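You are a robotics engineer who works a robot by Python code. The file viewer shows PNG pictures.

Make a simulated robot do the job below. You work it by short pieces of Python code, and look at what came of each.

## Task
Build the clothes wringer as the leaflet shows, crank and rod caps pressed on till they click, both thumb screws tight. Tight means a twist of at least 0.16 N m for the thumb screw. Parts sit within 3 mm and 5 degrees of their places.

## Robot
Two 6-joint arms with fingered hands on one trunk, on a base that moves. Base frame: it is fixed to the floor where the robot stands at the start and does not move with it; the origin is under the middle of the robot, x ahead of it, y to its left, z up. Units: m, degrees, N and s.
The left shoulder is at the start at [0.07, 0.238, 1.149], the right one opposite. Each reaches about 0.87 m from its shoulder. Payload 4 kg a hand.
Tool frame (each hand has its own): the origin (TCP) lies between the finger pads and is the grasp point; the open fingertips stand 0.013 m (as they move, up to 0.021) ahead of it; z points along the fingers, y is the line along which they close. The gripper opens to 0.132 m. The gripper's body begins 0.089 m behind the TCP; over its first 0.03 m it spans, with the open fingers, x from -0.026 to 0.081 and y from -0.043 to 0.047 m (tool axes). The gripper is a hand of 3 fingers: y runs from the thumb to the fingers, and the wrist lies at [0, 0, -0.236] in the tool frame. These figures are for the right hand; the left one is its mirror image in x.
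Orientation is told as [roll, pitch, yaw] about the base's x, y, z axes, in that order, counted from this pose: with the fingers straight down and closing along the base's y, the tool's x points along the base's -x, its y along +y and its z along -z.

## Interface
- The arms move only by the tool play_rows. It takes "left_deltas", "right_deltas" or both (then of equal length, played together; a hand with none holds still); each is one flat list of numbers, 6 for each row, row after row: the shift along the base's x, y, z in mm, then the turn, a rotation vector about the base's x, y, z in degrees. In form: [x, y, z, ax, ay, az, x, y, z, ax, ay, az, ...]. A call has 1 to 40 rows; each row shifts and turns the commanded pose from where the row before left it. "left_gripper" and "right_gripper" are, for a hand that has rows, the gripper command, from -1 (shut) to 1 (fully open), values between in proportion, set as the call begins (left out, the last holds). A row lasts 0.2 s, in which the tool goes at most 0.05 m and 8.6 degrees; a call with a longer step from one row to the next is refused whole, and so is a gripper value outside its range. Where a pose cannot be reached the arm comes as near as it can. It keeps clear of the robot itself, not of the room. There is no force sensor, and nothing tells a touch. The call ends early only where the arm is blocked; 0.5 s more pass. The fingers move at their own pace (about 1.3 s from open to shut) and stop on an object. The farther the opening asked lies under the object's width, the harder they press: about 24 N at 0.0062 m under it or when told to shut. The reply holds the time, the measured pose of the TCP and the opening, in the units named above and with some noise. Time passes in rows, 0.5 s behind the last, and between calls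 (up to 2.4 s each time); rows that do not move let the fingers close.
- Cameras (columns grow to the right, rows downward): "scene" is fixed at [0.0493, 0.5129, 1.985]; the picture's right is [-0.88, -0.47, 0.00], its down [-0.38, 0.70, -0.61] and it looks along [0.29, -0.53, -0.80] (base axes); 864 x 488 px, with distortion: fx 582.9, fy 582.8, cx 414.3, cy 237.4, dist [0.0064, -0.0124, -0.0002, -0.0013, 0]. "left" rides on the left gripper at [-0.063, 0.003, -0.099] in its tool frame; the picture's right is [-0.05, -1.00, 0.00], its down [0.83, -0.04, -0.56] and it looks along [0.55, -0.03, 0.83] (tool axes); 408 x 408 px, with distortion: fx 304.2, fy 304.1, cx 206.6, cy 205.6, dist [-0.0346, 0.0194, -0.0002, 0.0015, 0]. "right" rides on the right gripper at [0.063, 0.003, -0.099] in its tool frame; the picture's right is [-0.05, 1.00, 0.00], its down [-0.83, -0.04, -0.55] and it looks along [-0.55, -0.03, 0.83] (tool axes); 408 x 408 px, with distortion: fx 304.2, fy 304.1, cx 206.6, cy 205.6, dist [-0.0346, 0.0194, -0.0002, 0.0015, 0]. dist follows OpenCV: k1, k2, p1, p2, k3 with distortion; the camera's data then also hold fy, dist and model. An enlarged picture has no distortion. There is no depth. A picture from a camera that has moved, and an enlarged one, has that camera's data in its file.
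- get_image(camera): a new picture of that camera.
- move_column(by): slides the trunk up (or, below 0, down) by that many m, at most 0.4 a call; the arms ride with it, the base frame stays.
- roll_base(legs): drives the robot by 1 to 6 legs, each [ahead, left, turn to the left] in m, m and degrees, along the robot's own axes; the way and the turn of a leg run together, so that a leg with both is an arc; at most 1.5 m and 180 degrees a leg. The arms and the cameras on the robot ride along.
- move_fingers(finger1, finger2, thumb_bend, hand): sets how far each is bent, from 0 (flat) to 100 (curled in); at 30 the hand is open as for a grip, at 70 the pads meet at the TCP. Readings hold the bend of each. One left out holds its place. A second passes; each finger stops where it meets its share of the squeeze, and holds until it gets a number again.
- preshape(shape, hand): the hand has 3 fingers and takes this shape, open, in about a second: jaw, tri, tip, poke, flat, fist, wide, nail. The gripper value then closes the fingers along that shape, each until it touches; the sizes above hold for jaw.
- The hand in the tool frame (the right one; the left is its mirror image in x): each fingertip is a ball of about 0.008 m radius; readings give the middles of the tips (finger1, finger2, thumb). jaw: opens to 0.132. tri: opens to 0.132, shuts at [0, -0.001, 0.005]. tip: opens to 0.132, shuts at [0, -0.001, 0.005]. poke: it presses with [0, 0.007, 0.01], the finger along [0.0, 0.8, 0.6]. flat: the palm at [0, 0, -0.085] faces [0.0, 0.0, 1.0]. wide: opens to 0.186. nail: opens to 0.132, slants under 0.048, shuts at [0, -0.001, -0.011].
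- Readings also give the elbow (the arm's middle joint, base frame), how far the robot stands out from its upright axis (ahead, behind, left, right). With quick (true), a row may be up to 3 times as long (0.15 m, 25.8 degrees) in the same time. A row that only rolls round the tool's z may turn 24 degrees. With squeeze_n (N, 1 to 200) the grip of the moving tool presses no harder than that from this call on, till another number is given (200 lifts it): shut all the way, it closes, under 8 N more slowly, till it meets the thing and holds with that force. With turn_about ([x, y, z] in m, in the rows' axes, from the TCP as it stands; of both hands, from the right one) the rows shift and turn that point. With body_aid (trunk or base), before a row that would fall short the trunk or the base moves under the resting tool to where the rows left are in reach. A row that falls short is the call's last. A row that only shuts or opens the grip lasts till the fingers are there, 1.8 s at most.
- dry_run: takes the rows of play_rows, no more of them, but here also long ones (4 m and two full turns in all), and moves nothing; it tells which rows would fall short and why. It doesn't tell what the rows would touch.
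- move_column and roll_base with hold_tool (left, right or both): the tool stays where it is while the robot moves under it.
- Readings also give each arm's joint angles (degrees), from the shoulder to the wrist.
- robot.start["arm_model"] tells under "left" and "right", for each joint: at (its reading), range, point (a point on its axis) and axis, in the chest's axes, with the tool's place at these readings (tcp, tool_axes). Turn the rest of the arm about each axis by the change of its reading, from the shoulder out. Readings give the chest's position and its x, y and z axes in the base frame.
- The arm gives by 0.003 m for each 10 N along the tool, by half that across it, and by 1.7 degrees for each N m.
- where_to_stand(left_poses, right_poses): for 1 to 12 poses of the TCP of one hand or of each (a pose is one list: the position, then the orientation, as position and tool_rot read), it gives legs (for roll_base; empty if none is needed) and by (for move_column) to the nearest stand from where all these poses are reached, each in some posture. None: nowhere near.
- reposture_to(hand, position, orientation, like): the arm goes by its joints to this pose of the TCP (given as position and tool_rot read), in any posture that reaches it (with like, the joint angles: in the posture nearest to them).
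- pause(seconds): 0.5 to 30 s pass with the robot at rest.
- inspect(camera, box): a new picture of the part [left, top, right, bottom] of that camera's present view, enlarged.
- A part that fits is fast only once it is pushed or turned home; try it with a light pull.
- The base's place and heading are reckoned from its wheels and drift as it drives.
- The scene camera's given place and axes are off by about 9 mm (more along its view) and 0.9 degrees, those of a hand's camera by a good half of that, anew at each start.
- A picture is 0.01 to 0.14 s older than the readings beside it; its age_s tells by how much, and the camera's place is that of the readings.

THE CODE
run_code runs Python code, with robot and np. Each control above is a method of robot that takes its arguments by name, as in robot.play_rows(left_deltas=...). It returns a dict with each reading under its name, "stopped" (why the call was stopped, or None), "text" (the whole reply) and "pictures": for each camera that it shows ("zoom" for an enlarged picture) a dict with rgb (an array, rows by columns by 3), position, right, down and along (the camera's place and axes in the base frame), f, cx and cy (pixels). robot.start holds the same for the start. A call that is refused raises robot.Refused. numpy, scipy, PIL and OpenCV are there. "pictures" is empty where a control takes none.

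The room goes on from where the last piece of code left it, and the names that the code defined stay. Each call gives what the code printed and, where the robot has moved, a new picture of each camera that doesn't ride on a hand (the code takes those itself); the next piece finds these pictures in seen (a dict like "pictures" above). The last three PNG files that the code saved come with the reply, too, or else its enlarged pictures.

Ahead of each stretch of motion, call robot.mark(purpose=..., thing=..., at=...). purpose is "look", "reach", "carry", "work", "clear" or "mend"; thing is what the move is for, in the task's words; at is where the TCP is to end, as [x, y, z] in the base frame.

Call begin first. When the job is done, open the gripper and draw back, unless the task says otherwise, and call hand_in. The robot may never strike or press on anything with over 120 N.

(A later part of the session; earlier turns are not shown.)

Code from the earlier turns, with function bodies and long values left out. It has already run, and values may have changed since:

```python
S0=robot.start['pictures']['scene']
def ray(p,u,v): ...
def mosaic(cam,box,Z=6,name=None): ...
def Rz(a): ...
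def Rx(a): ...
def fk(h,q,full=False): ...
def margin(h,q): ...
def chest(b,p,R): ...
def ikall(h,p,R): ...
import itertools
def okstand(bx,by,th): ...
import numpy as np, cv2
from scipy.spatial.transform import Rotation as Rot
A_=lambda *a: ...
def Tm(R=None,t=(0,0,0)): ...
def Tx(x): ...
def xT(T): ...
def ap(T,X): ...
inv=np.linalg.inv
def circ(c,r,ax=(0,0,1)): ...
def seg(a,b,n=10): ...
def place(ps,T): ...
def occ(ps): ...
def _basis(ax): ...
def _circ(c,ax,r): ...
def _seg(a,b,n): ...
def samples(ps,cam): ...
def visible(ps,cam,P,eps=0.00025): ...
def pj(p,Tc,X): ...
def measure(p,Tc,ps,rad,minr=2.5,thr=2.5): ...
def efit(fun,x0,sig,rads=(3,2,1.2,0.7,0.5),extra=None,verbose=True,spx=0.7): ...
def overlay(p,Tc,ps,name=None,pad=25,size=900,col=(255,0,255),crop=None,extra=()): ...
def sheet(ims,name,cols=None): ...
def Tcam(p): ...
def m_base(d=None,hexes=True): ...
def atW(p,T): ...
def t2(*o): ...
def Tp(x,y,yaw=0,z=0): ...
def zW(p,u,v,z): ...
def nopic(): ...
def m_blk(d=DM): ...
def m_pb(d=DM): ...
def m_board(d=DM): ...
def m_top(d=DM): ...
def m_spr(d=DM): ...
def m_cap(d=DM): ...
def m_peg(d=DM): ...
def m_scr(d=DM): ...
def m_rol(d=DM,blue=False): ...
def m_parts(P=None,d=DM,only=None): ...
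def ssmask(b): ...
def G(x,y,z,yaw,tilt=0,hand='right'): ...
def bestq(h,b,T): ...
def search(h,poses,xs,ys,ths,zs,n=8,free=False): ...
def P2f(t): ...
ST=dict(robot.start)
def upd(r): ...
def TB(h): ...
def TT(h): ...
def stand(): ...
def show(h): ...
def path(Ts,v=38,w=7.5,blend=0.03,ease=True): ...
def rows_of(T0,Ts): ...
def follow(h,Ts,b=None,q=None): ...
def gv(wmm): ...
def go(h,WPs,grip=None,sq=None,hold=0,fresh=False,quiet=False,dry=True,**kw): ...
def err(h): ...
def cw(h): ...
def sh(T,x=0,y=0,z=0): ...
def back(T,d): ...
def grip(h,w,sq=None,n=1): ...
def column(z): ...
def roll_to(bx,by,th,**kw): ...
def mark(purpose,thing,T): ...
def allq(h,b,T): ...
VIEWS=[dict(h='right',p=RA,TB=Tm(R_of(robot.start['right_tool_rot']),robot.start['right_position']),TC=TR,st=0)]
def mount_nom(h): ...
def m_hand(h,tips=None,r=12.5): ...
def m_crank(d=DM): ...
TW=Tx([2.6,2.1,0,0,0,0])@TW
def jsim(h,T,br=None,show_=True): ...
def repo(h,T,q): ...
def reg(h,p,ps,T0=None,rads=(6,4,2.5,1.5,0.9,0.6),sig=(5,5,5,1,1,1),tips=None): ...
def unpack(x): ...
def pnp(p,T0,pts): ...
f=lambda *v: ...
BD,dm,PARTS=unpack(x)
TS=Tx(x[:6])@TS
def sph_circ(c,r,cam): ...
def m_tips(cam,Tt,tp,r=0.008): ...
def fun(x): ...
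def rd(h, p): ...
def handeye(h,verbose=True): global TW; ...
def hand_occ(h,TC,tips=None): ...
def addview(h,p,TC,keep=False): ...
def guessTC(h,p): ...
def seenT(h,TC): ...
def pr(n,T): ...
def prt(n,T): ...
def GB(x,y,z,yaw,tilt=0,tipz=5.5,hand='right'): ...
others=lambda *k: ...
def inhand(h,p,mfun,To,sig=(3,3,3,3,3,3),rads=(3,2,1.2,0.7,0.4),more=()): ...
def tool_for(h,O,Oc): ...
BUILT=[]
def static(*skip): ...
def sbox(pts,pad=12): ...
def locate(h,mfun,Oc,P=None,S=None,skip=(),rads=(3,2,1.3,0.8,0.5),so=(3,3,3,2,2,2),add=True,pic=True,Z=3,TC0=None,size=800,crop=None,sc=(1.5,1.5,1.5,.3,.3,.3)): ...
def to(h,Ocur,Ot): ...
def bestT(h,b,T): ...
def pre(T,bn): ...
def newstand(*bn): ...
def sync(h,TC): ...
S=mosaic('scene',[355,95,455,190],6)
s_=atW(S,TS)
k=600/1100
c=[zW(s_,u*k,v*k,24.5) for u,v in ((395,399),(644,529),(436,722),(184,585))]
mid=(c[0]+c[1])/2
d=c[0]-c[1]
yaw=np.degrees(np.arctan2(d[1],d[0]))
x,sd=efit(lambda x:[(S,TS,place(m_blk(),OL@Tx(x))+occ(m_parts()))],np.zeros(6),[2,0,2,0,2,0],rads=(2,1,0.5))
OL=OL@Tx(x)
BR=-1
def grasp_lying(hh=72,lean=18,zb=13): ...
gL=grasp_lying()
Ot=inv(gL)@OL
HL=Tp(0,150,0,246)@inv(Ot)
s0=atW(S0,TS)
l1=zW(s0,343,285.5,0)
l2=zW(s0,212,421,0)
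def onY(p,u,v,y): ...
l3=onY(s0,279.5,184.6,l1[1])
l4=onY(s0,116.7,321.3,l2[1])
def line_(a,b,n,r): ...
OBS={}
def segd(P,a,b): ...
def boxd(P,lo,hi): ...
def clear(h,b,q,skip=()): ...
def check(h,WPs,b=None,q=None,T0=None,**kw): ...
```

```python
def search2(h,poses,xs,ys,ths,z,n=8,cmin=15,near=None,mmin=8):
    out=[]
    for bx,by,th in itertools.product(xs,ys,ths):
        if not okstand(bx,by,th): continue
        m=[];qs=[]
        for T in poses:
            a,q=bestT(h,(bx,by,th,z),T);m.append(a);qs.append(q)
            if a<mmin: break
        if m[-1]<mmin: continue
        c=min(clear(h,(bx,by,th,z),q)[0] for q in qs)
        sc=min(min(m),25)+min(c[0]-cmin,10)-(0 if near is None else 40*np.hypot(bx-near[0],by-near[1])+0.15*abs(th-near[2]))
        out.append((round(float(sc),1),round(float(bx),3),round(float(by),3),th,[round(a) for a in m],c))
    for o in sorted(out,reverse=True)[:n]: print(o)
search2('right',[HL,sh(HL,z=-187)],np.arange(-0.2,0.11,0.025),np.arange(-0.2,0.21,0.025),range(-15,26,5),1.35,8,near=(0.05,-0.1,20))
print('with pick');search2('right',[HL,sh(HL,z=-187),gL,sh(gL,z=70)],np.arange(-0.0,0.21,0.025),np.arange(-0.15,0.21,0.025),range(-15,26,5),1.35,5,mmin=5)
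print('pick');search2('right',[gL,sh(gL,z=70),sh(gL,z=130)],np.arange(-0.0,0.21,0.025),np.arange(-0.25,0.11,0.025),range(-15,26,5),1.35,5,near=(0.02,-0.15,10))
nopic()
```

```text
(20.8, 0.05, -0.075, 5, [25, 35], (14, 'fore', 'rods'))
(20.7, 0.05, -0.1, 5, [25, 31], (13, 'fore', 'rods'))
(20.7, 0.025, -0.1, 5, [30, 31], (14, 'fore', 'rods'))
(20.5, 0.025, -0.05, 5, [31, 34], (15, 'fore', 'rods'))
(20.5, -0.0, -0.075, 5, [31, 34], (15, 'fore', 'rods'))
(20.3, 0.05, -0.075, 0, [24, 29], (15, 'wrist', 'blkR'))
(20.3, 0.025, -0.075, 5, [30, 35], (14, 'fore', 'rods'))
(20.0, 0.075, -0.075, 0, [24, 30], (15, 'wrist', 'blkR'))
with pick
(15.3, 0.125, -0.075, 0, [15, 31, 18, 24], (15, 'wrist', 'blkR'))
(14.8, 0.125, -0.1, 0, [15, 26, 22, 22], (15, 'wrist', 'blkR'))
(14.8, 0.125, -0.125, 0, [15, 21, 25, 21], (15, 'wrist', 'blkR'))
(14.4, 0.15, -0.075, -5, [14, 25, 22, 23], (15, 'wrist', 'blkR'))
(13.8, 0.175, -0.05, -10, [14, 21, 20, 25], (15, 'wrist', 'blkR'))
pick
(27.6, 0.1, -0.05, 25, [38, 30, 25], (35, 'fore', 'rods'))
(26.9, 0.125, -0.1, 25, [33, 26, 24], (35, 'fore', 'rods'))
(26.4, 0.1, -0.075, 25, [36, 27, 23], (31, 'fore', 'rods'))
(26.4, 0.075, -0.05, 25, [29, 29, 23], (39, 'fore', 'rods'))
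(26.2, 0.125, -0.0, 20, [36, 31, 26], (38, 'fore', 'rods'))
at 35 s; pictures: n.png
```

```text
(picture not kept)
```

```python
mark('mend','bearing block',gL)
go('right',[sh(cw('right'),z=110)],grip=108)
newstand(0.125,-0.09,0);show('right')
hov=sh(gL,z=85)
q=jsim('right',hov,-1)
print(min(clear('right',stand(),np.array(ST['right_joint angles'])*(1-a)+a*q)[0] for a in np.linspace(0,1,15)))
nopic()
```

```text
t 36.1 right W pos [ 216.  -349.2  185.9] rot [  0.2 -23.7  70.2] grip 107.6 bend [37.0, 37.0, 38.0] q [30, 46, 0, 60, -118, 91, 15] trunk 1.351
   meas-cmd [-0.68  1.55  2.86 -0.22  0.27  0.1 ]
base [0.1251, -0.0908, 0.6]
t 38.1 right W pos [ 235.5 -313.   185.3] rot [  0.3 -23.8  60.2] grip 107.9 bend [37.0, 37.0, 38.0] q [30, 46, 0, 60, -118, 91, 15] trunk 1.350
goal q [ 33.  14.   0.  61.  -7. -96.  -0.] margin 19
  tcp [ 235. -314.  188.] wrist [ 187. -398.  404.] elbow [-111. -291.  389.]
  tcp [ 367. -249.  255.] wrist [ 202. -361.  382.] elbow [-101. -269.  373.]
  tcp [ 443. -259.  345.] wrist [ 216. -322.  364.] elbow [ -91. -244.  360.]
  tcp [ 458. -327.  371.] wrist [ 228. -280.  350.] elbow [ -83. -218.  348.]
  tcp [ 424. -377.  300.] wrist [ 238. -237.  339.] elbow [ -76. -191.  338.]
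  tcp [ 351. -341.  181.] wrist [ 246. -193.  332.] elbow [ -70. -163.  331.]
  tcp [ 248. -221.  103.] wrist [ 251. -148.  328.] elbow [ -65. -134.  326.]
(38, 'upper', 'rods')
at 38 s; pictures: scene, n.png
```

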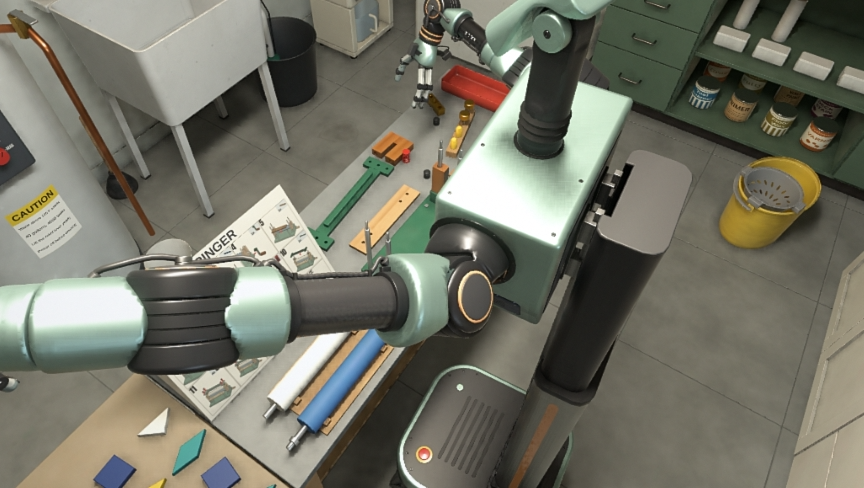

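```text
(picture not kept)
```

```python
repo('right',hov,q)
P=mosaic('right',[0,0,408,408],3)
extra=place(m_blk(),OL)
TC=reg('right',P,static()+extra,guessTC('right',P),rads=(8,6,4,2.5,1.5,1,0.6),sig=(6,6,3,.4,.4,.6));addview('right',P,TC)
prt('seen',seenT('right',TC));prt('hover',hov)
overlay(P,TC,static()+extra+hand_occ('right',TC),'o.png',size=800,crop=[0,0,1224,1224]);
```

```text
STOPPED: stopped (right hand): the arm was blocked; the commanded pose is now the measured one
t 41.5 right W pos [ 387.2 -228.9  158.2] rot [ 74.4 -45.2 -85.7] grip 108.0 bend [37.0, 37.0, 38.0] q [16, 19, 0, 62, -62, -3, 34] trunk 1.350
   meas-cmd [139.52  -8.19  54.95 -22.62 -64.7   45.65]
fit n,med px: [(0, None)]
reg [0. 0. 0. 0. 0. 0.] sd [6.  6.  3.  0.4 0.4 0.6]
mount [-0.43 -0.17  0.42 -0.04 -0.08 -0.41] TW [ 474.28 -273.53  781.02    0.      0.     -4.83] res last [[0.85, 0.58, 1.23, -0.0, 0.06, 0.06], [0.28, -0.0, 0.82, 0.07, -0.03, -0.03], [-0.0, 0.0, -0.0, 0.0, 0.0, 0.0]]
seen [ 387.23 -228.65  157.8 ] [ 74.45 -45.27 -85.64]
hover [ 247.65 -220.7   103.23] [  0.  -18.  -92.9]
at 42 s; pictures: scene, o.png
```

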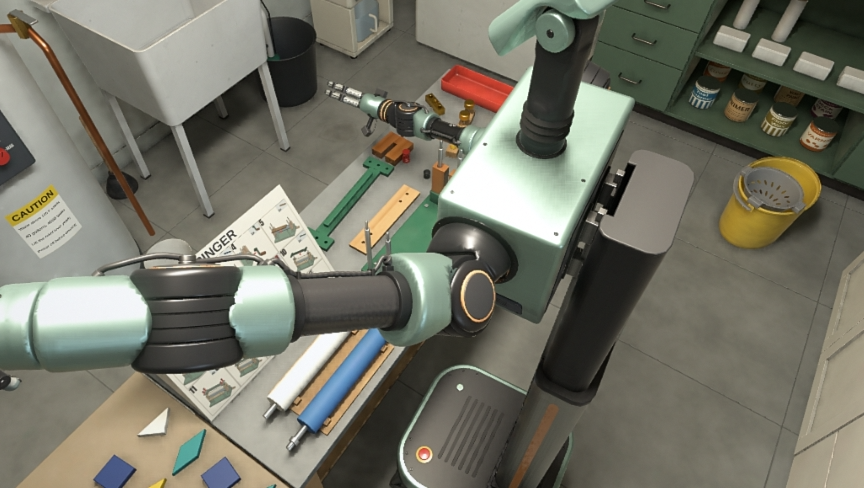

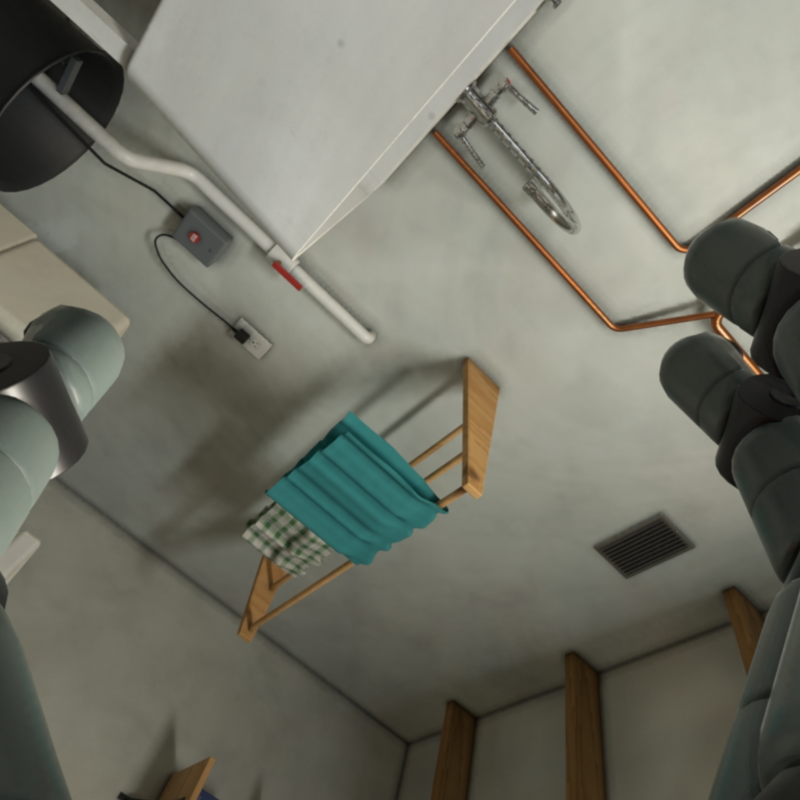

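```python
VIEWS.pop()
print(ST['text'])
qn=np.array(ST['right_joint angles']);print(clear('right',stand(),qn))
p,R,pts,axs=fk('right',qn,True);b=stand();print(ap(inv(TW)@Tm(Rz(b[2]),(b[0],b[1],b[3])),pts)*1e3)
S=mosaic('scene',[320,75,490,280],6)
overlay(S,TS,static()+place(m_blk(),OL),'o.png',size=1200,crop=[0,0,1020,1230]);
```

```text
time: 41.5
left_position: [0.6038, 0.5719, 1.3247]
left_tool_rot: [0.0, 0.1, 0.2]
left_grip_width: 0.1322
left_shape: jaw
left_bend: [30.0, 30.0, 30.0]
left_fingertips: [[-0.0116, 0.0743, 0.0054], [0.0125, 0.0739, 0.0052], [-0.0004, -0.0747, 0.0037]]
left_joint angles: [-36.8, 134.5, 0.0, 37.5, 145.1, -94.6, 55.3]
left_elbow: [0.3514, 0.3792, 1.515]
right_position: [0.8408, -0.5342, 0.9392]
right_tool_rot: [74.4, -45.2, -90.5]
right_grip_width: 0.108
right_shape: jaw
right_bend: [37.0, 37.0, 38.0]
right_fingertips: [[0.0116, 0.0619, 0.0052], [-0.012, 0.0617, 0.0049], [-0.0006, -0.0635, 0.0036]]
right_joint angles: [15.9, 19.1, 0.0, 62.5, -61.5, -3.1, 34.4]
right_elbow: [0.3099, -0.4307, 1.0678]
trunk travel left (down, up): [-0.796, 0.144]
robot x, y, heading: [0.125, -0.091, 0.6]
stands out: [0.745, 0.265, 0.741, 0.505]
chest position: [0.1295, -0.09, 1.3503]
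chest axes: [[1.0, 0.0046, -0.0023], [-0.0046, 1.0, 0.0003], [0.0023, -0.0002, 1.0]]
stopped (right hand): the arm was blocked; the commanded pose is now the measured one
[(-12, 'fore', 'rods'), (45, 'fore', 'blkR')]
[[-276.3411   -7.6425  569.7848]
 [-270.1363  -77.1662  569.7823]
 [-149.006  -171.6264  286.8585]
 [ -55.4911 -187.2762  241.3307]
 [ 155.2936 -201.071   203.8235]
 [ 208.9676 -207.5583  193.7221]]
at 42 s; pictures: o.png
```

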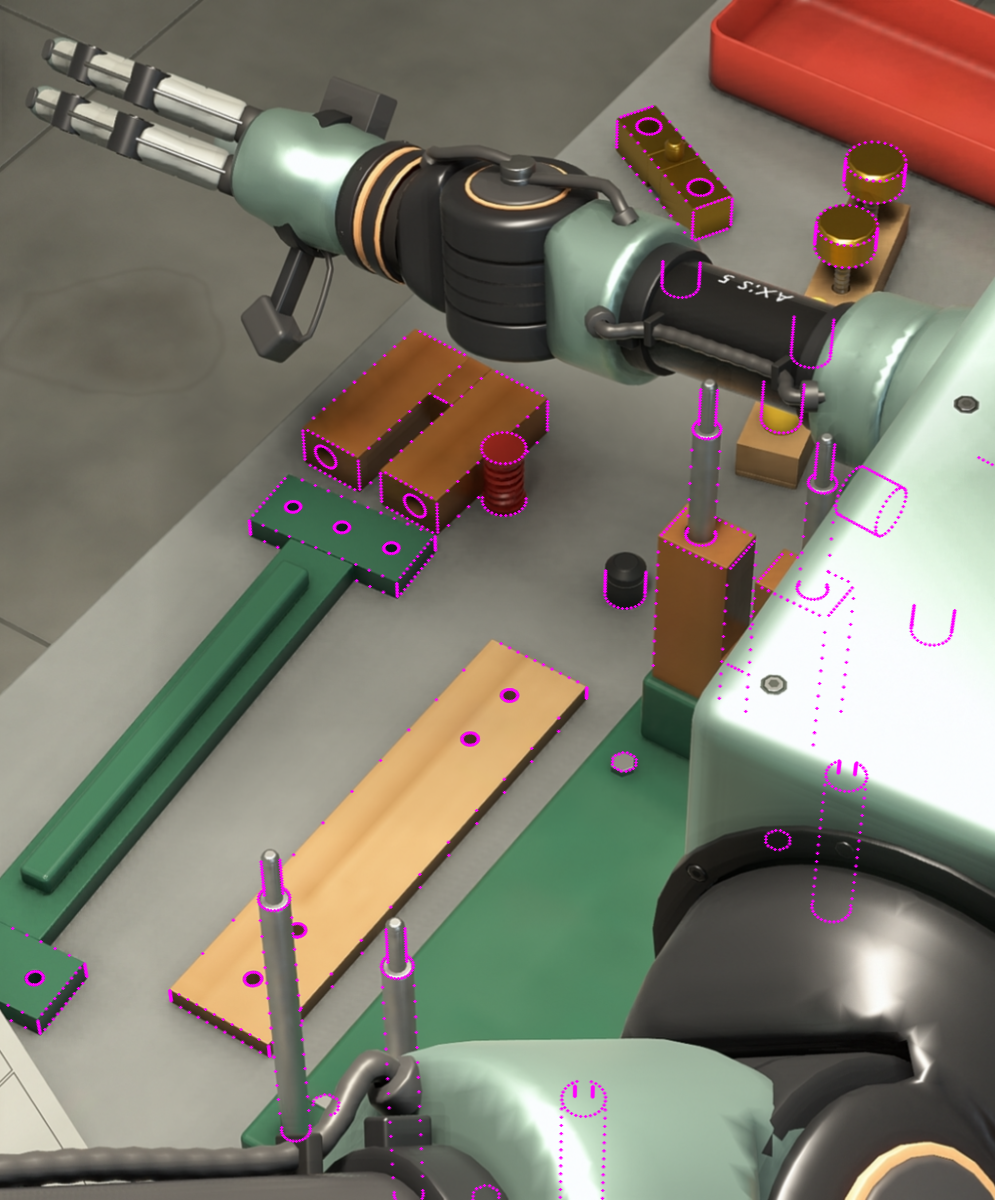

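```python
def jposes(h,qs,Tend=None,n=12):
    b=stand();Tb=Tm(Rz(b[2]),(b[0],b[1],b[3]));q0=np.array(ST[h+'_joint angles'],float);Q=[q0]
    for a,c in zip([q0]+qs[:-1],qs): Q+=[np.array(a)+(np.array(c)-np.array(a))*t for t in np.arange(1,n+1)/n]
    Q=np.array(Q)
    for _ in range(3): Q[1:-1]=(Q[:-2]+Q[1:-1]+Q[2:])/3
    F=[Tb@Tm(*fk(h,q)[::-1]) for q in Q]
    d0=xT(inv(F[0])@TB(h));d1=d0 if Tend is None else xT(inv(F[-1])@TW@Tend)
    print('clearance',[clear(h,b,q)[0][0] for q in Q[::2]],'tcp z',[round(float((inv(TW)@f)[2,3]*1e3)) for f in F[::3]])
    return [inv(TW)@f@Tx(d0+(d1-d0)*t) for f,t in zip(F,np.linspace(0,1,len(F)))][1:]
qg=q.copy()
WP=jposes('right',[A_(27,24,0,68,-56,-38,30),qg],hov)
check('right',WP,blend=0)
Ts=path([TB('right')]+[TW@T for T in WP],blend=0,v=30,w=6);print(robot.dry_run(right_deltas=rows_of(TB('right'),Ts))['text'])
nopic()
```

```text
clearance [-12, -4, 7, 20, 32, 43, 49, 48, 44, 42, 39, 38, 39] tcp z [160, 202, 244, 284, 305, 260, 192, 136, 103]
rows 18 min margin 20 at row 17 [34, 13, 0, 61, -7, -95, 0] max step 7 end q [34, 13, 0, 61, -7, -95, 0] clearance ((-9, 'fore', 'rods'), 0)
every row is in reach
right fingertips at the last pose, as now bent (base frame): [[0.765, -0.51, 0.876], [0.762, -0.533, 0.883], [0.64, -0.505, 0.88]]
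at 42 s; pictures: scene, n.png
```

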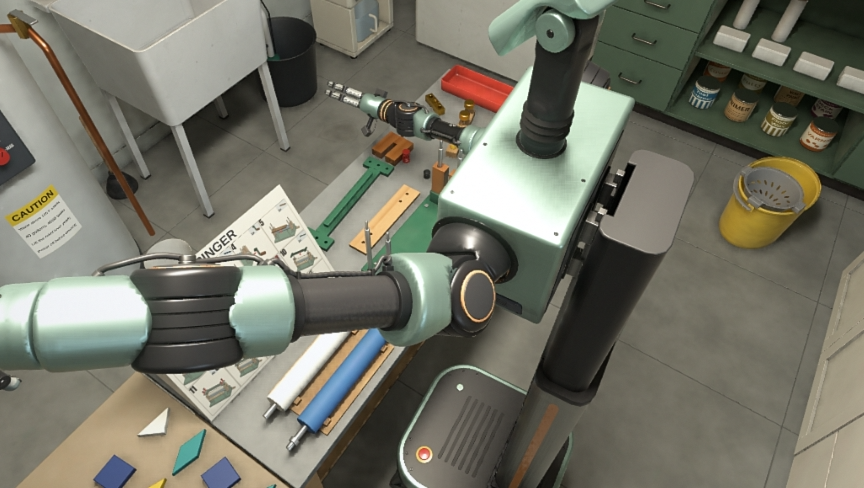

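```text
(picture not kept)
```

```python
go('right',WP,blend=0,fresh=True,v=34,w=7)
P=mosaic('right',[0,0,408,408],3)
extra=place(m_blk(),OL)
TC=reg('right',P,static()+extra,guessTC('right',P),rads=(8,6,4,2.5,1.5,1,0.6),sig=(6,6,3,.4,.4,.6))
prt('seen',seenT('right',TC));prt('hover',hov)
overlay(P,TC,static()+extra+hand_occ('right',TC),'o.png',size=800,crop=[0,0,1224,1224]);
```

```text
t 45.9 right W pos [ 246.1 -218.7  104.3] rot [  0.3 -17.9 -92.5] grip 108.0 bend [37.0, 37.0, 38.0] q [33, 14, 0, 63, -6, -96, -1] trunk 1.351
   meas-cmd [-1.54  1.97  1.05  0.09 -0.29  0.52]
fit n,med px: [(604, 0.49)]
reg [ 0.45  1.98  0.47  0.17  0.19 -0.1 ] sd [0.2  0.24 0.15 0.04 0.04 0.05]
seen [ 246.96 -220.68  105.7 ] [  0.35 -17.74 -92.3 ]
hover [ 247.65 -220.7   103.23] [  0.  -18.  -92.9]
at 46 s; pictures: scene, o.png
```

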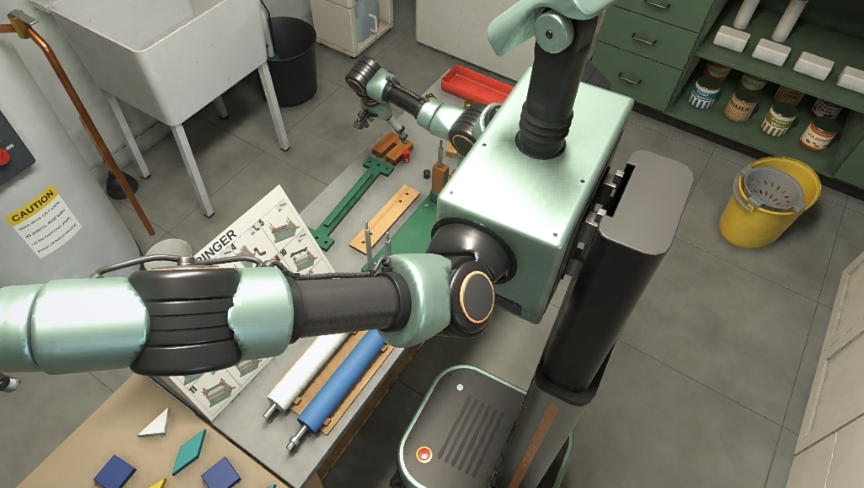

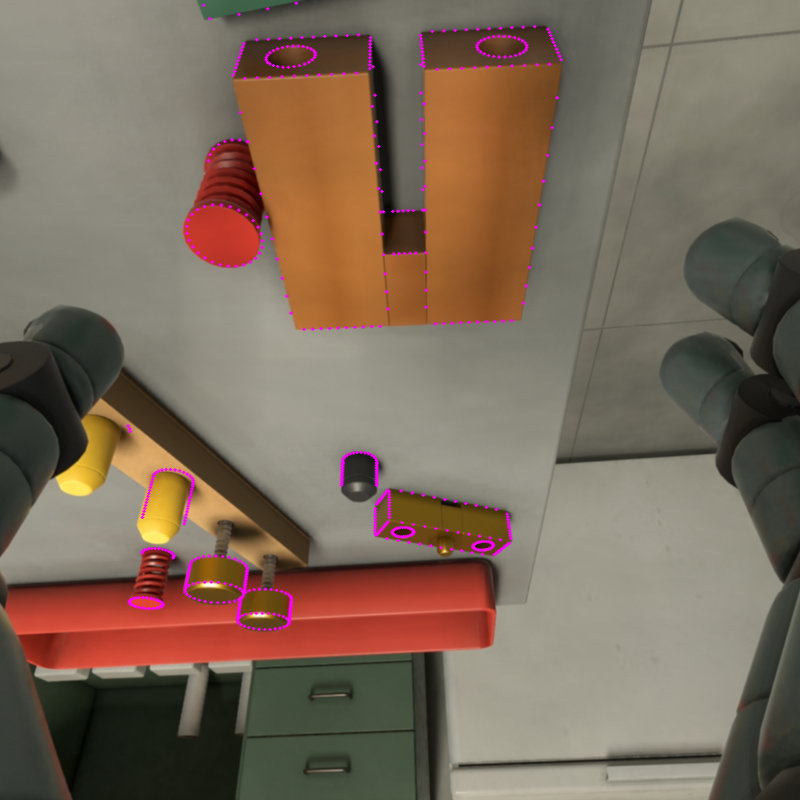

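```python
addview('right',P,TC);sync('right',TC)
gL=grasp_lying(72,18,13.5)@Tm(None,(0,0.003,0))
go('right',[back(gL,40),gL],v=20,grip=106)
P=mosaic('right',[0,0,408,408],3)
TC=reg('right',P,static()+extra,guessTC('right',P),rads=(3,2.5,1.5,1,0.6));addview('right',P,TC)
def tipsin(h,TC,O): return np.round(ap(inv(O)@seenT(h,TC),np.array(ST[h+'_fingertips']))*1e3,1)
print(tipsin('right',TC,OL))
overlay(P,TC,static()+extra+hand_occ('right',TC),'o.png',size=800,crop=[0,0,1224,1000]);
```

```text
mount [-0.43 -0.18  0.37 -0.05 -0.07 -0.41] TW [ 474.65 -271.12  780.95    0.      0.     -5.04] res last [[0.89, 0.58, 1.33, 0.0, 0.04, 0.06], [0.3, -0.0, 0.93, 0.08, -0.04, -0.03], [-0.21, 0.0, -0.92, -0.04, 0.15, 0.01]]
t 47.9 right W pos [ 251.3 -220.7   16.5] rot [ -0.1 -18.1 -92.7] grip 106.9 bend [38.0, 38.0, 37.0] q [38, 11, 0, 38, -9, -77, 3] trunk 1.351
   meas-cmd [ 0.68  0.11 -2.28 -0.1   0.1   0.21]
fit n,med px: [(622, 0.64)]
reg [ 0.26  0.84 -1.43  0.17 -0.08  0.08] sd [0.08 0.07 0.09 0.02 0.03 0.03]
mount [-0.43 -0.18  0.32 -0.05 -0.05 -0.41] TW [ 474.31 -271.7   780.89    0.      0.     -4.99] res last [[0.32, -0.0, 1.04, 0.08, -0.06, -0.03], [-0.56, -0.06, -0.69, -0.05, 0.14, -0.04], [0.06, 0.06, -1.26, 0.0, 0.15, 0.06]]
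[[ 65.2   2.5  84.7]
 [ 65.1  -4.7  61.6]
 [-58.8  -1.3  73.4]]
at 48 s; pictures: scene, o.png
```

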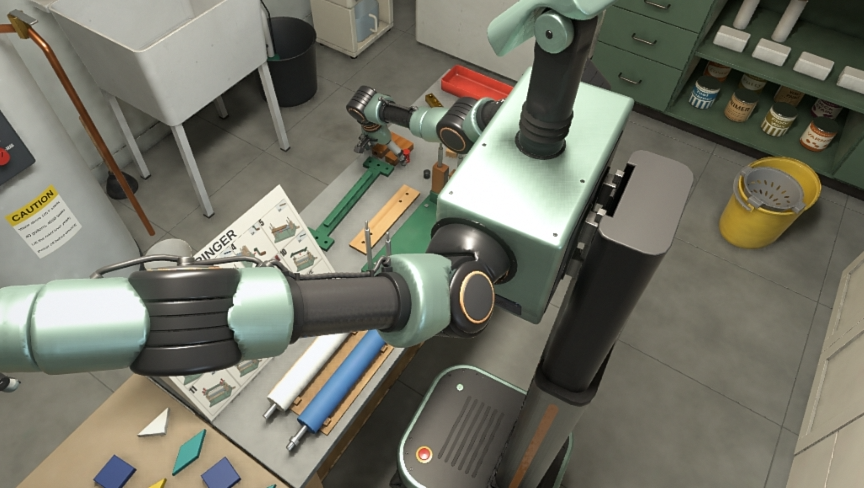

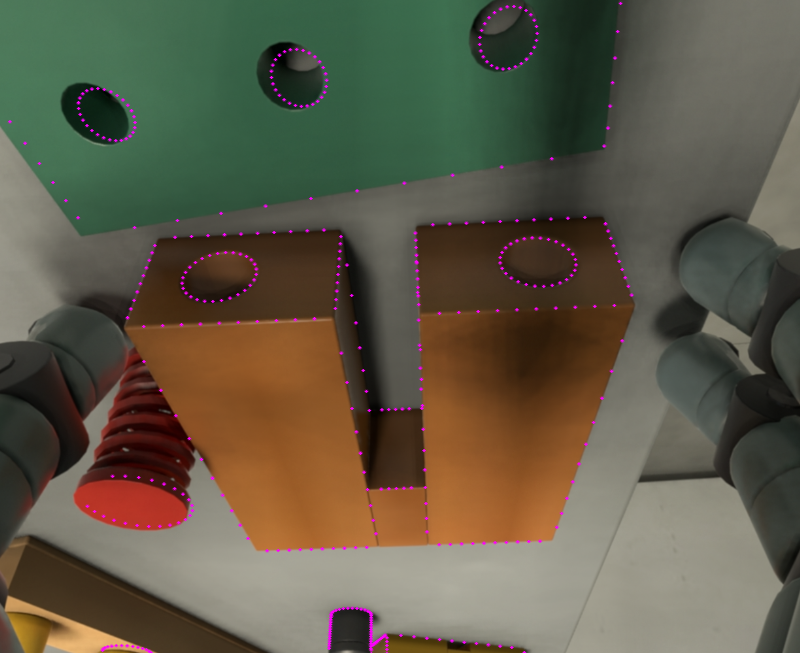

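```python
go('right',sh(cw('right'),y=-1.5,z=0.5),dry=False,quiet=True)
grip('right',0,sq=6)
P=mosaic('right',[0,0,408,408],3)
TC=guessTC('right',P)
Oc=inhand('right',P,m_blk,inv(TC)@OL,rads=(4,3,2,1,0.5));pr('block',TC@Oc);print(tipsin('right',TC,TC@Oc))
overlay(P,TC,static()+place(m_blk(),TC@Oc)+hand_occ('right',TC),'o.png',size=700,crop=[0,0,1224,1000]);
```

```text
t 50.1 right W pos [ 251.9 -222.3   17.8] rot [  0.  -18.3 -92.9] grip 78.8 bend [47.0, 47.0, 45.0] q [38, 12, 0, 38, -9, -77, 3] trunk 1.351
   tips [[12.1, 46.5, 5.8], [-12.5, 46.3, 5.1], [-0.3, -52.4, 4.0]]
fit n,med px: [(200, 0.56)]
in hand [-0.91  1.11 -0.22 -0.2  -0.09 -0.04] sd [0.11 0.09 0.08 0.08 0.08 0.12]
block [ 243.   -294.48   11.39] [-90.2   -0.04  -2.81]
[[ 51.6   3.2  82.1]
 [ 51.4  -5.1  58.9]
 [-47.3  -2.5  70.9]]
at 50 s; pictures: scene, o.png
```

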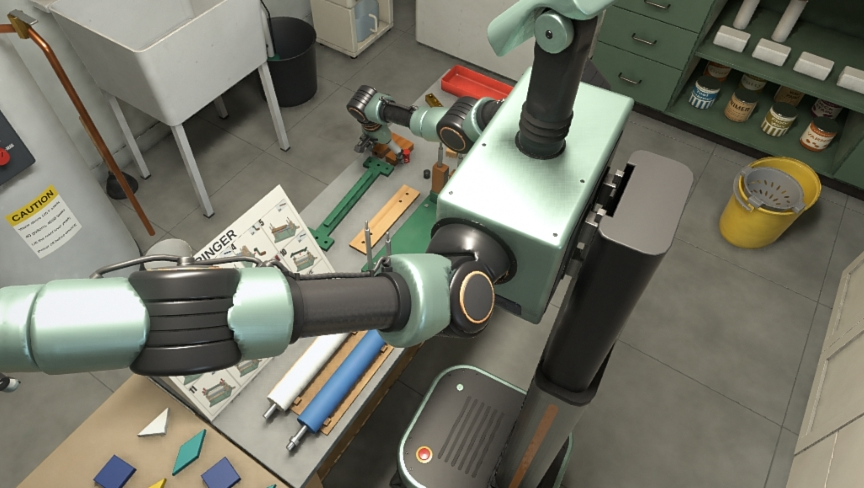

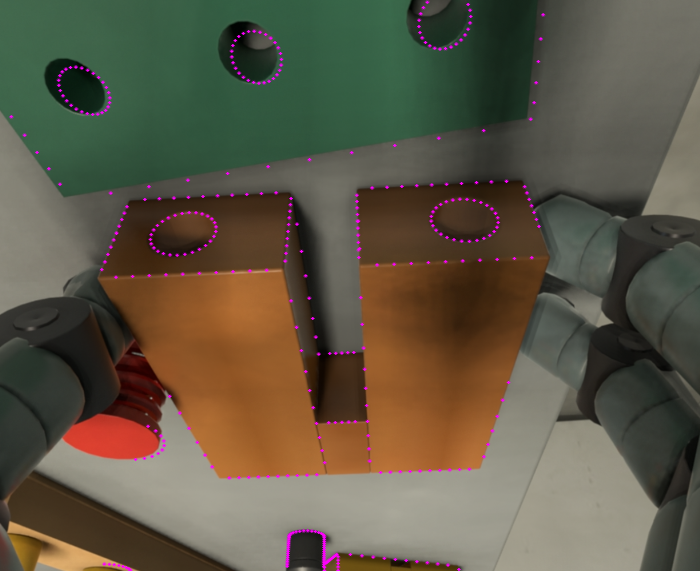

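```python
def mixT(A,B,t):
    rv=Rot.from_matrix(B[:3,:3]@A[:3,:3].T).as_rotvec();return Tm(Rot.from_rotvec(rv*t).as_matrix()@A[:3,:3],A[:3,3]+t*(B[:3,3]-A[:3,3]))
def at(T,x,y,z): return Tm(T[:3,:3],(x/1e3,y/1e3,z/1e3))
HL=tool_for('right',Tp(0,150,0,247),Oc);prt('HL',HL)
c=cw('right')
WP=[sh(c,x=3,z=45),sh(c,x=3,z=80),at(mixT(c,HL,0.55),170,-70,260),at(HL,35,95,338),HL]
check('right',WP)
check('right',[sh(HL,z=-188)],T0=HL,q=bestT('right',stand(),HL)[1])
nopic()
```

```text
HL [  5.12 143.87 319.42] [ -0.02  71.93 -89.93]
rows 18 min margin 2 at row 7 [26, 26, 0, 91, 48, -113, 17] max step 11 end q [-8, 11, 0, 129, 81, -88, 33] clearance ((35, 'fore', 'rods'), 0)
rows 6 min margin 17 at row 0 [-9, 11, 0, 127, 80, -88, 30] max step 7 end q [-13, 6, 0, 99, 78, -83, -1] clearance ((14, 'wrist', 'blkR'), 5)
at 50 s; pictures: n.png
```

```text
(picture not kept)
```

```python
WP=[sh(c,x=3,z=45),sh(c,x=3,z=75),at(mixT(c,HL,0.8),190,-50,220),at(HL,60,80,338),HL]
check('right',WP)
mark('carry','bearing block',sh(HL,z=-188))
go('right',WP,sq=14,grip=0,v=34)
TC,Oc=locate('right',m_blk,Oc,size=700,rads=(4,3,2,1.3,0.8,0.5))
```

```text
rows 21 min margin 11 at row 6 [29, 23, 0, 74, 37, -104, 5] max step 10 end q [-8, 11, 0, 129, 81, -88, 33] clearance ((35, 'fore', 'rods'), 0)
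t 55.0 right W pos [  4.6 144.5 317.5] rot [ -0.7  71.6 -90.3] grip 75.5 bend [48.0, 48.0, 46.0] q [-7, 11, 0, 129, 80, -89, 34] trunk 1.351
   meas-cmd [-0.48  0.58 -1.9  -0.33  0.21  0.27]
fit n,med px: [(606, 0.46), (209, 0.25)]
cam [ 2.59 -2.25  2.09  0.    0.13  0.23] sd [0.16 0.3  0.16 0.04 0.03 0.05] 
obj [ 0.35  0.58 -0.07  0.73  0.06  0.  ] sd [0.1  0.1  0.08 0.07 0.07 0.09]
OBJECT [  2.09 153.41 243.47] [0.4  0.23 0.03]
mount [-0.78 -0.22  1.09 -0.08 -0.06 -0.49] TW [ 472.79 -273.51  780.33    0.      0.     -4.74] res last [[-0.88, -0.41, -0.66, -0.1, 0.14, -0.19], [-0.24, -0.28, -1.23, -0.04, 0.15, -0.09], [-0.24, 0.96, 0.6, 0.03, -0.01, 0.13]]
at 55 s; pictures: scene, o.png
```

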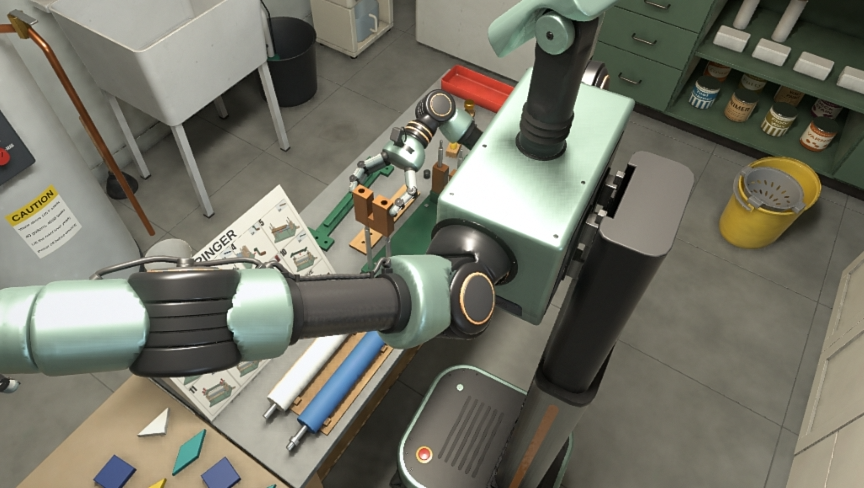

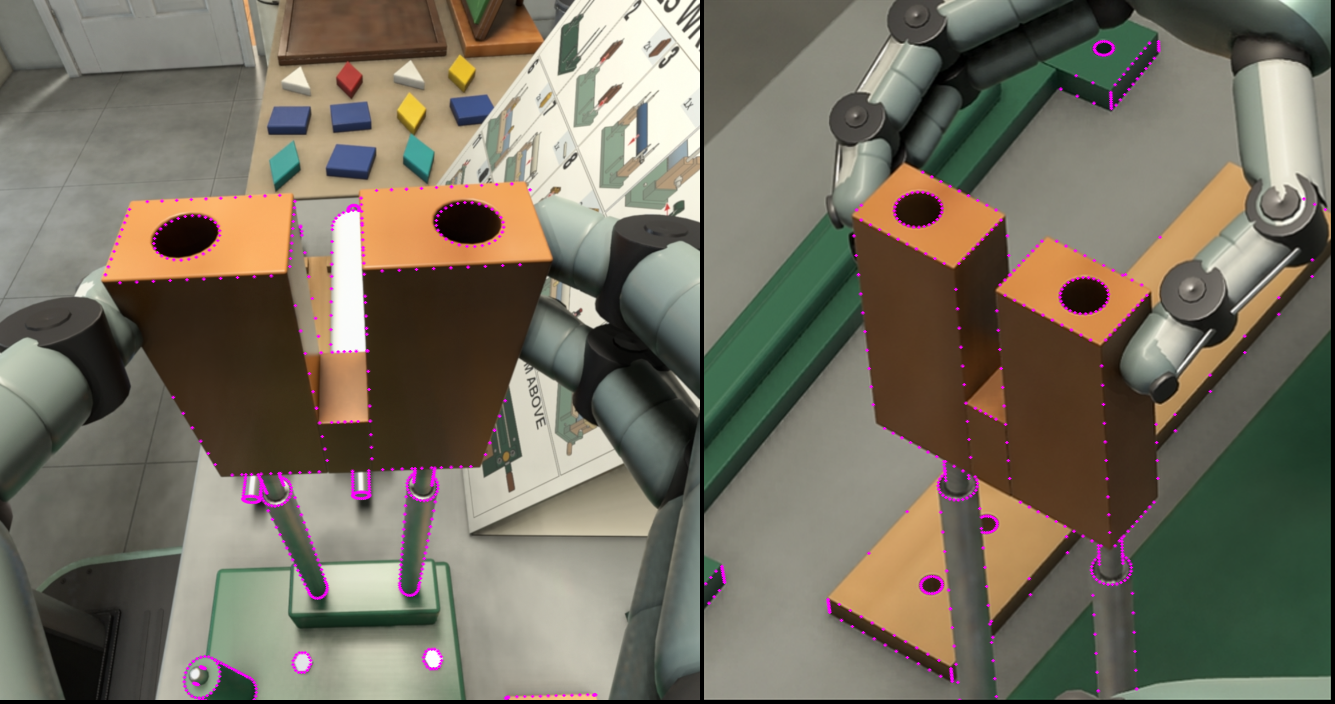

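```python
O=TC@Oc
go('right',[to('right',O,Tp(0,150,0,241)),to('right',O,Tp(0,150,0,216))],v=12,blend=0.002)
TC,Oc=locate('right',m_blk,Oc,rads=(3,2,1.3,0.8,0.5),pic=False);nopic()
```

```text
t 56.3 right W pos [  3.5 143.1 289.4] rot [ -0.1  70.9 -90.1] grip 75.5 bend [48.0, 48.0, 46.0] q [-10, 11, 0, 127, 80, -88, 28] trunk 1.351
   meas-cmd [-1.21  0.19 -3.21 -0.63  0.26  0.22]
fit n,med px: [(512, 0.43), (209, 0.2)]
cam [ 1.24  0.48  0.13  0.1  -0.15 -0.09] sd [0.23 0.4  0.18 0.05 0.04 0.05] 
obj [-0.02 -0.   -0.    0.01  0.02  0.03] sd [0.09 0.09 0.07 0.07 0.07 0.09]
OBJECT [ -0.38 149.05 216.05] [-0.11  0.06  0.12]
mount [-0.83 -0.22  0.99 -0.07 -0.05 -0.48] TW [ 472.5  -273.49  780.44    0.      0.     -4.75] res last [[-0.27, -0.58, -1.22, -0.06, 0.15, -0.09], [-0.08, 0.68, 0.66, 0.01, -0.02, 0.12], [-0.18, 0.64, -0.01, 0.15, 0.1, 0.0]]
at 56 s; pictures: scene, n.png
```

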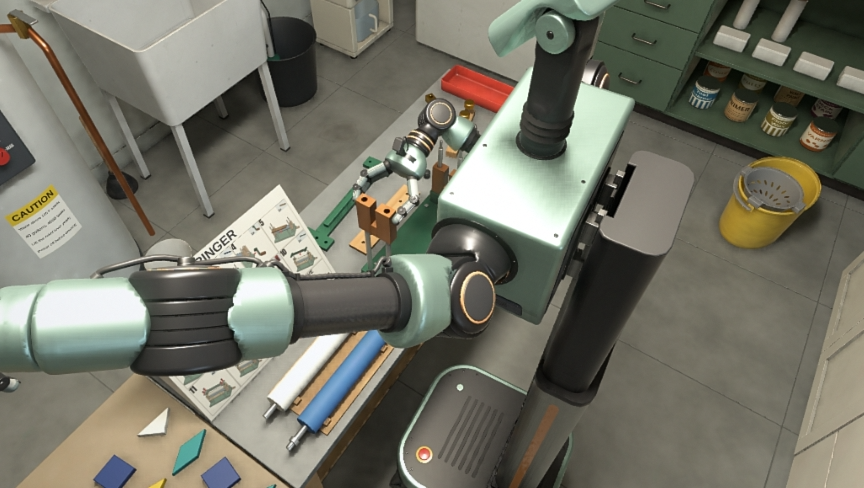

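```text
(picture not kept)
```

```python
O=TC@Oc;e0=err('right')
T1=to('right',O,Tp(0,150,0,197))
go('right',[sh(T1,z=16),T1],v=7,blend=0)
TC,Oc2=locate('right',m_blk,Oc,rads=(3,2,1.3,0.8,0.5),pic=False)
O=TC@Oc2;top=ap(O,(0,0,0.072))*1e3;print('at the fingers',top)
if abs(top[2]-72-197)<2.5 and np.hypot(top[0],top[1]-150)<2.5:
    T1=sh(cw('right'),-top[0],150-top[1],0);Oc=Oc2
    WP=[sh(T1,z=-12),sh(T1,z=60-(top[2]-72))];check('right',WP)
    go('right',WP,v=20,blend=0)
    TC,Oc=locate('right',m_blk,Oc,rads=(3,2,1.3,0.8,0.5),size=600)
else: nopic()
```

```text
t 57.5 right W pos [  4.1 144.5 270.7] rot [  0.  71. -90.] grip 75.5 bend [48.0, 48.0, 46.0] q [-11, 10, 0, 124, 79, -88, 25] trunk 1.351
   meas-cmd [-1.22  0.83 -2.76 -0.64  0.29  0.35]
fit n,med px: [(476, 0.42), (209, 0.21)]
cam [ 0.19 -0.29 -0.25  0.11 -0.12 -0.04] sd [0.23 0.39 0.19 0.05 0.04 0.06] 
obj [ 0.04  0.21  0.02  0.17 -0.01  0.02] sd [0.1  0.09 0.07 0.07 0.07 0.09]
OBJECT [ -0.62 150.1  197.32] [0.14 0.01 0.13]
mount [-0.78 -0.16  1.14 -0.06 -0.04 -0.47] TW [ 472.57 -273.41  780.28    0.      0.     -4.77] res last [[-0.26, 0.74, 0.63, -0.02, -0.02, 0.11], [-0.36, 0.7, -0.03, 0.12, 0.09, -0.01], [0.39, 0.03, 0.03, 0.09, 0.1, 0.03]]
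at the fingers [ -0.614  149.9261 269.3221]
rows 5 min margin 23 at row 0 [-12, 10, 0, 121, 79, -86, 21] max step 6 end q [-13, 6, 0, 101, 78, -83, 0] clearance ((14, 'wrist', 'rods'), 2)
t 59.5 right W pos [  5.  144.3 135.4] rot [  0.1  71.1 -89.8] grip 75.1 bend [48.0, 48.0, 46.0] q [-13, 6, 0, 101, 77, -84, 0] trunk 1.351
   meas-cmd [-0.72  0.65 -0.83 -0.54  0.26  0.35]
fit n,med px: [(369, 0.57), (126, 0.39)]
cam [ 0.31  0.34 -0.36  0.11 -0.2   0.12] sd [0.1  0.25 0.19 0.05 0.03 0.05] 
obj [-0.29 -0.16  0.13 -0.03  0.06  0.08] sd [0.12 0.1  0.08 0.07 0.09 0.11]
OBJECT [  0.14 149.71  61.02] [0.17 0.24 0.17]
mount [-0.74 -0.1   1.15 -0.05 -0.03 -0.44] TW [ 472.64 -273.31  780.26    0.      0.     -4.78] res last [[-0.39, 0.73, 0.07, 0.1, 0.08, -0.03], [0.36, 0.07, 0.13, 0.07, 0.09, 0.0], [0.1, -0.02, -0.28, 0.07, 0.11, 0.19]]
at 60 s; pictures: scene, o.png
```

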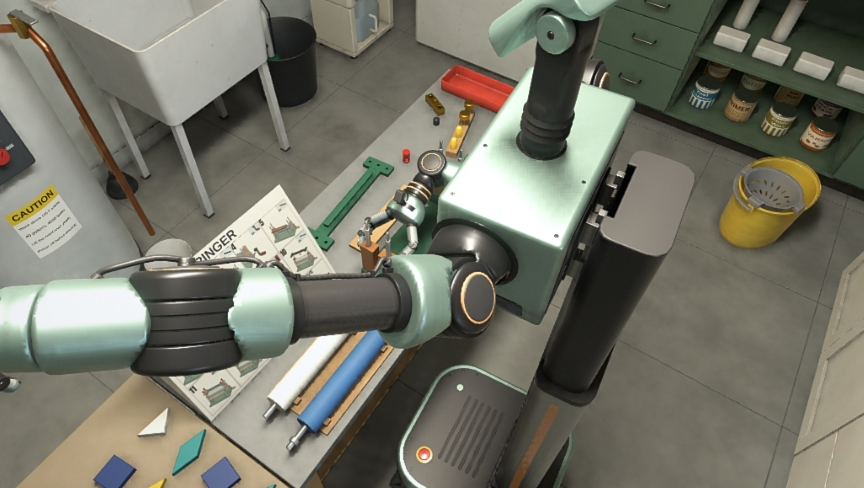

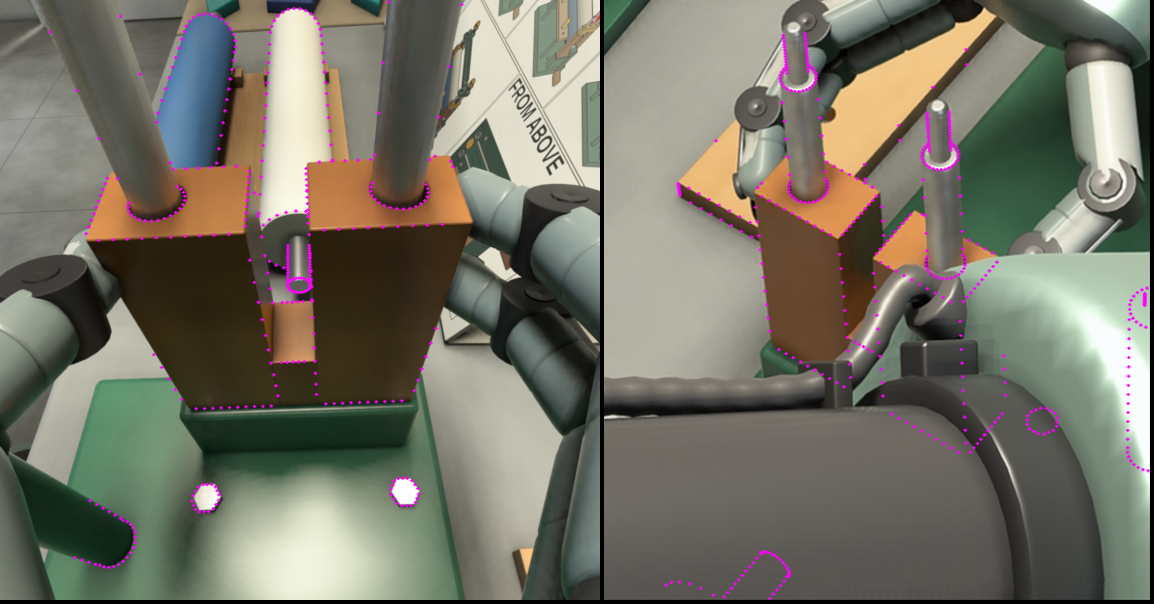

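```python
mark('clear','bearing block',sh(cw('right'),z=150))
grip('right',104)
S=mosaic('scene',[340,200,420,290],6)
x,sd=efit(lambda x:[(S,TS,place(m_blk(),Tp(0,150,0,60)@Tx(x))+occ(m_base())+place(m_hand('right'),TT('right')))],np.zeros(6),[.4,.4,3,.2,.2,.5],rads=(2,1,.5));print(x)
BUILT[:]=[(m_blk,Tp(0,-150,0,60)),(m_blk,Tp(0,150,0,60))]
OBS['blkL']=OBS['blkR']+[0,300,0,0]
SB_=0
def bestT(h,b,T):
    T=TW@T; bb=(-99,None)
    for q in ikall(h,*chest(b,T[:3,3],T[:3,:3])):
        if (BR and q[5]*BR<0) or (q[1]>90)!=bool(SB_): continue
        m=margin(h,q); m[2]=min(m[2],q[3]-15);m[1]=min(m[1],abs(90-q[1]))
        if m.min()>bb[0]: bb=(m.min(),q)
    return bb
def PLf(y0,t=0): return [GB(0,0,255,y0+180,0,hand='left'),GB(0,0,95,y0+180,0,hand='left'),GB(-82,386,27,y0,0,hand='left'),GB(-82,386,130,y0,0,hand='left')]
for SB_ in (0,1):
  for y0 in (-90,90):
    for z in (1.35,1.47):
        print(SB_,y0,z);search2('left',PLf(y0),np.arange(-0.15,0.16,0.05),np.arange(-0.55,-0.09,0.05),range(-45,1,5),z,3,mmin=3,near=(0.1,-0.1,0))
nopic()
```

```text
t 60.9 right W pos [  6.3 143.3 135.3] rot [ -0.2  71.1 -89.9] grip 103.7 bend [39.0, 39.0, 39.0] q [-13, 6, 0, 101, 77, -84, 0] trunk 1.351
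   tips [[11.3, 60.1, 5.6], [-12.1, 60.1, 4.9], [-0.5, -61.4, 4.6]]
fit n,med px: [(123, 0.34)]
[ 0.0744  0.0324  0.5738 -0.0498  0.0687  0.0777]
0 -90 1.35
(0.4, -0.15, -0.1, -25, [4, 11, 26, 15], (54, 'cam', 'rods'))
0 -90 1.47
(7.9, -0.1, -0.1, -30, [10, 12, 46, 35], (54, 'cam', 'rods'))
(7.1, -0.1, -0.15, -25, [9, 13, 47, 35], (54, 'cam', 'rods'))
(6.3, -0.1, -0.2, -20, [8, 12, 46, 34], (54, 'cam', 'rods'))
0 90 1.35
(0.4, -0.15, -0.1, -25, [4, 11, 9, 15], (54, 'cam', 'rods'))
0 90 1.47
(6.0, -0.1, -0.1, -30, [10, 12, 8, 21], (54, 'cam', 'rods'))
(4.8, -0.1, -0.1, -35, [8, 18, 13, 29], (54, 'cam', 'rods'))
(4.3, -0.05, -0.1, -30, [5, 10, 13, 27], (54, 'cam', 'rods'))
1 -90 1.35
1 -90 1.47
1 90 1.35
1 90 1.47
at 61 s; pictures: scene, n.png
```

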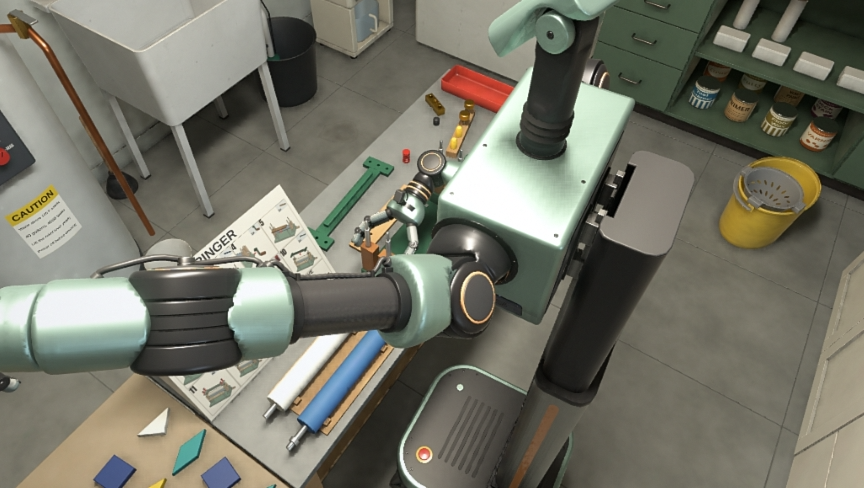

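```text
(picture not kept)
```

```python
SB_=0
cp=ap(Tp(*PARTS['crank'][1:]),A_(-49,-74,0)/1e3)*1e3;print(cp)
PCk=[GB(cp[0],cp[1],10,-3.8),GB(cp[0],cp[1],110,-3.8),GB(74,-250,99,90),GB(74,-220,99,90),GB(0,-222,25,90),GB(0,-200,99,90,60)]
for z in (1.35,1.47):
    print(z);search2('right',PCk,np.arange(-0.15,0.21,0.05),np.arange(-0.4,0.01,0.05),range(-15,41,5),z,5,mmin=3,near=(-0.1,-0.12,-28))
P56=[GB(114,-30,8,-90),GB(114,-30,140,-90),GB(-78,0,140,-90),GB(-78,0,112,-90),GB(100,-349,38,-90),GB(113,-397,38,-90),GB(-78,68,160,-90),GB(-78,-68,160,-90)]
for z in (1.35,1.41,1.47):
    print('5,6',z);search2('right',P56,np.arange(-0.15,0.21,0.05),np.arange(-0.4,0.01,0.05),range(-15,41,5),z,4,mmin=3)
    print('4,5,6',z);search2('right',PCk+P56,np.arange(-0.15,0.21,0.05),np.arange(-0.4,0.01,0.05),range(-15,41,5),z,3,mmin=3)
nopic()
```

```text
[  -4.3443 -402.27     13.05  ]
1.35
(-12.7, -0.05, -0.2, 15, [38, 12, 7, 9, 12, 10], (5, 'back', 'blkR'))
(-13.4, 0.0, -0.2, 10, [40, 13, 7, 8, 10, 8], (5, 'back', 'blkR'))
(-14.6, -0.1, -0.2, 20, [37, 14, 6, 7, 12, 14], (5, 'back', 'blkR'))
(-14.7, 0.0, -0.15, 10, [37, 6, 5, 6, 9, 14], (5, 'back', 'blkR'))
(-14.7, -0.05, -0.15, 15, [36, 9, 4, 6, 10, 17], (5, 'back', 'blkR'))
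1.47
(-6.5, 0.0, -0.25, 25, [43, 20, 18, 19, 18, 30], (5, 'back', 'blkR'))
(-6.7, 0.0, -0.3, 25, [44, 26, 20, 20, 19, 24], (5, 'back', 'blkR'))
(-6.8, -0.05, -0.3, 30, [47, 25, 19, 20, 21, 27], (5, 'back', 'blkR'))
(-7.0, -0.05, -0.35, 30, [48, 32, 21, 22, 22, 21], (5, 'back', 'blkR'))
(-7.8, -0.05, -0.25, 30, [40, 21, 16, 18, 18, 23], (5, 'back', 'blkR'))
5,6 1.35
4,5,6 1.35
5,6 1.41
(15.4, -0.1, -0.35, 40, [6, 20, 7, 12, 39, 36, 6, 5], (25, 'cam', 'rods'))
(15.3, 0.05, -0.1, 20, [35, 15, 12, 17, 36, 18, 5, 10], (25, 'cam', 'rods'))
(15.2, 0.05, -0.15, 30, [37, 21, 10, 15, 26, 28, 6, 5], (25, 'cam', 'rods'))
(15.2, 0.0, -0.15, 20, [36, 13, 7, 12, 36, 16, 5, 11], (25, 'cam', 'rods'))
4,5,6 1.41
5,6 1.47
(24.3, 0.0, -0.25, 40, [43, 27, 20, 25, 38, 30, 14, 19], (25, 'cam', 'rods'))
(24.0, -0.05, -0.3, 40, [17, 26, 18, 23, 38, 24, 14, 19], (25, 'cam', 'rods'))
(23.0, 0.05, -0.2, 40, [48, 33, 19, 24, 26, 30, 18, 13], (25, 'cam', 'rods'))
(21.3, 0.05, -0.15, 30, [44, 27, 21, 26, 35, 11, 16, 16], (25, 'cam', 'rods'))
4,5,6 1.47
(-5.1, 0.0, -0.2, 25, [41, 17, 15, 17, 16, 24, 28, 22, 18, 21, 30, 5, 7, 18], (5, 'back', 'blkR'))
(-6.9, 0.0, -0.25, 30, [36, 3, 24, 25, 24, 34, 31, 22, 17, 17, 42, 29, 5, 17], (5, 'back', 'blkR'))
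at 61 s; pictures: n.png
```

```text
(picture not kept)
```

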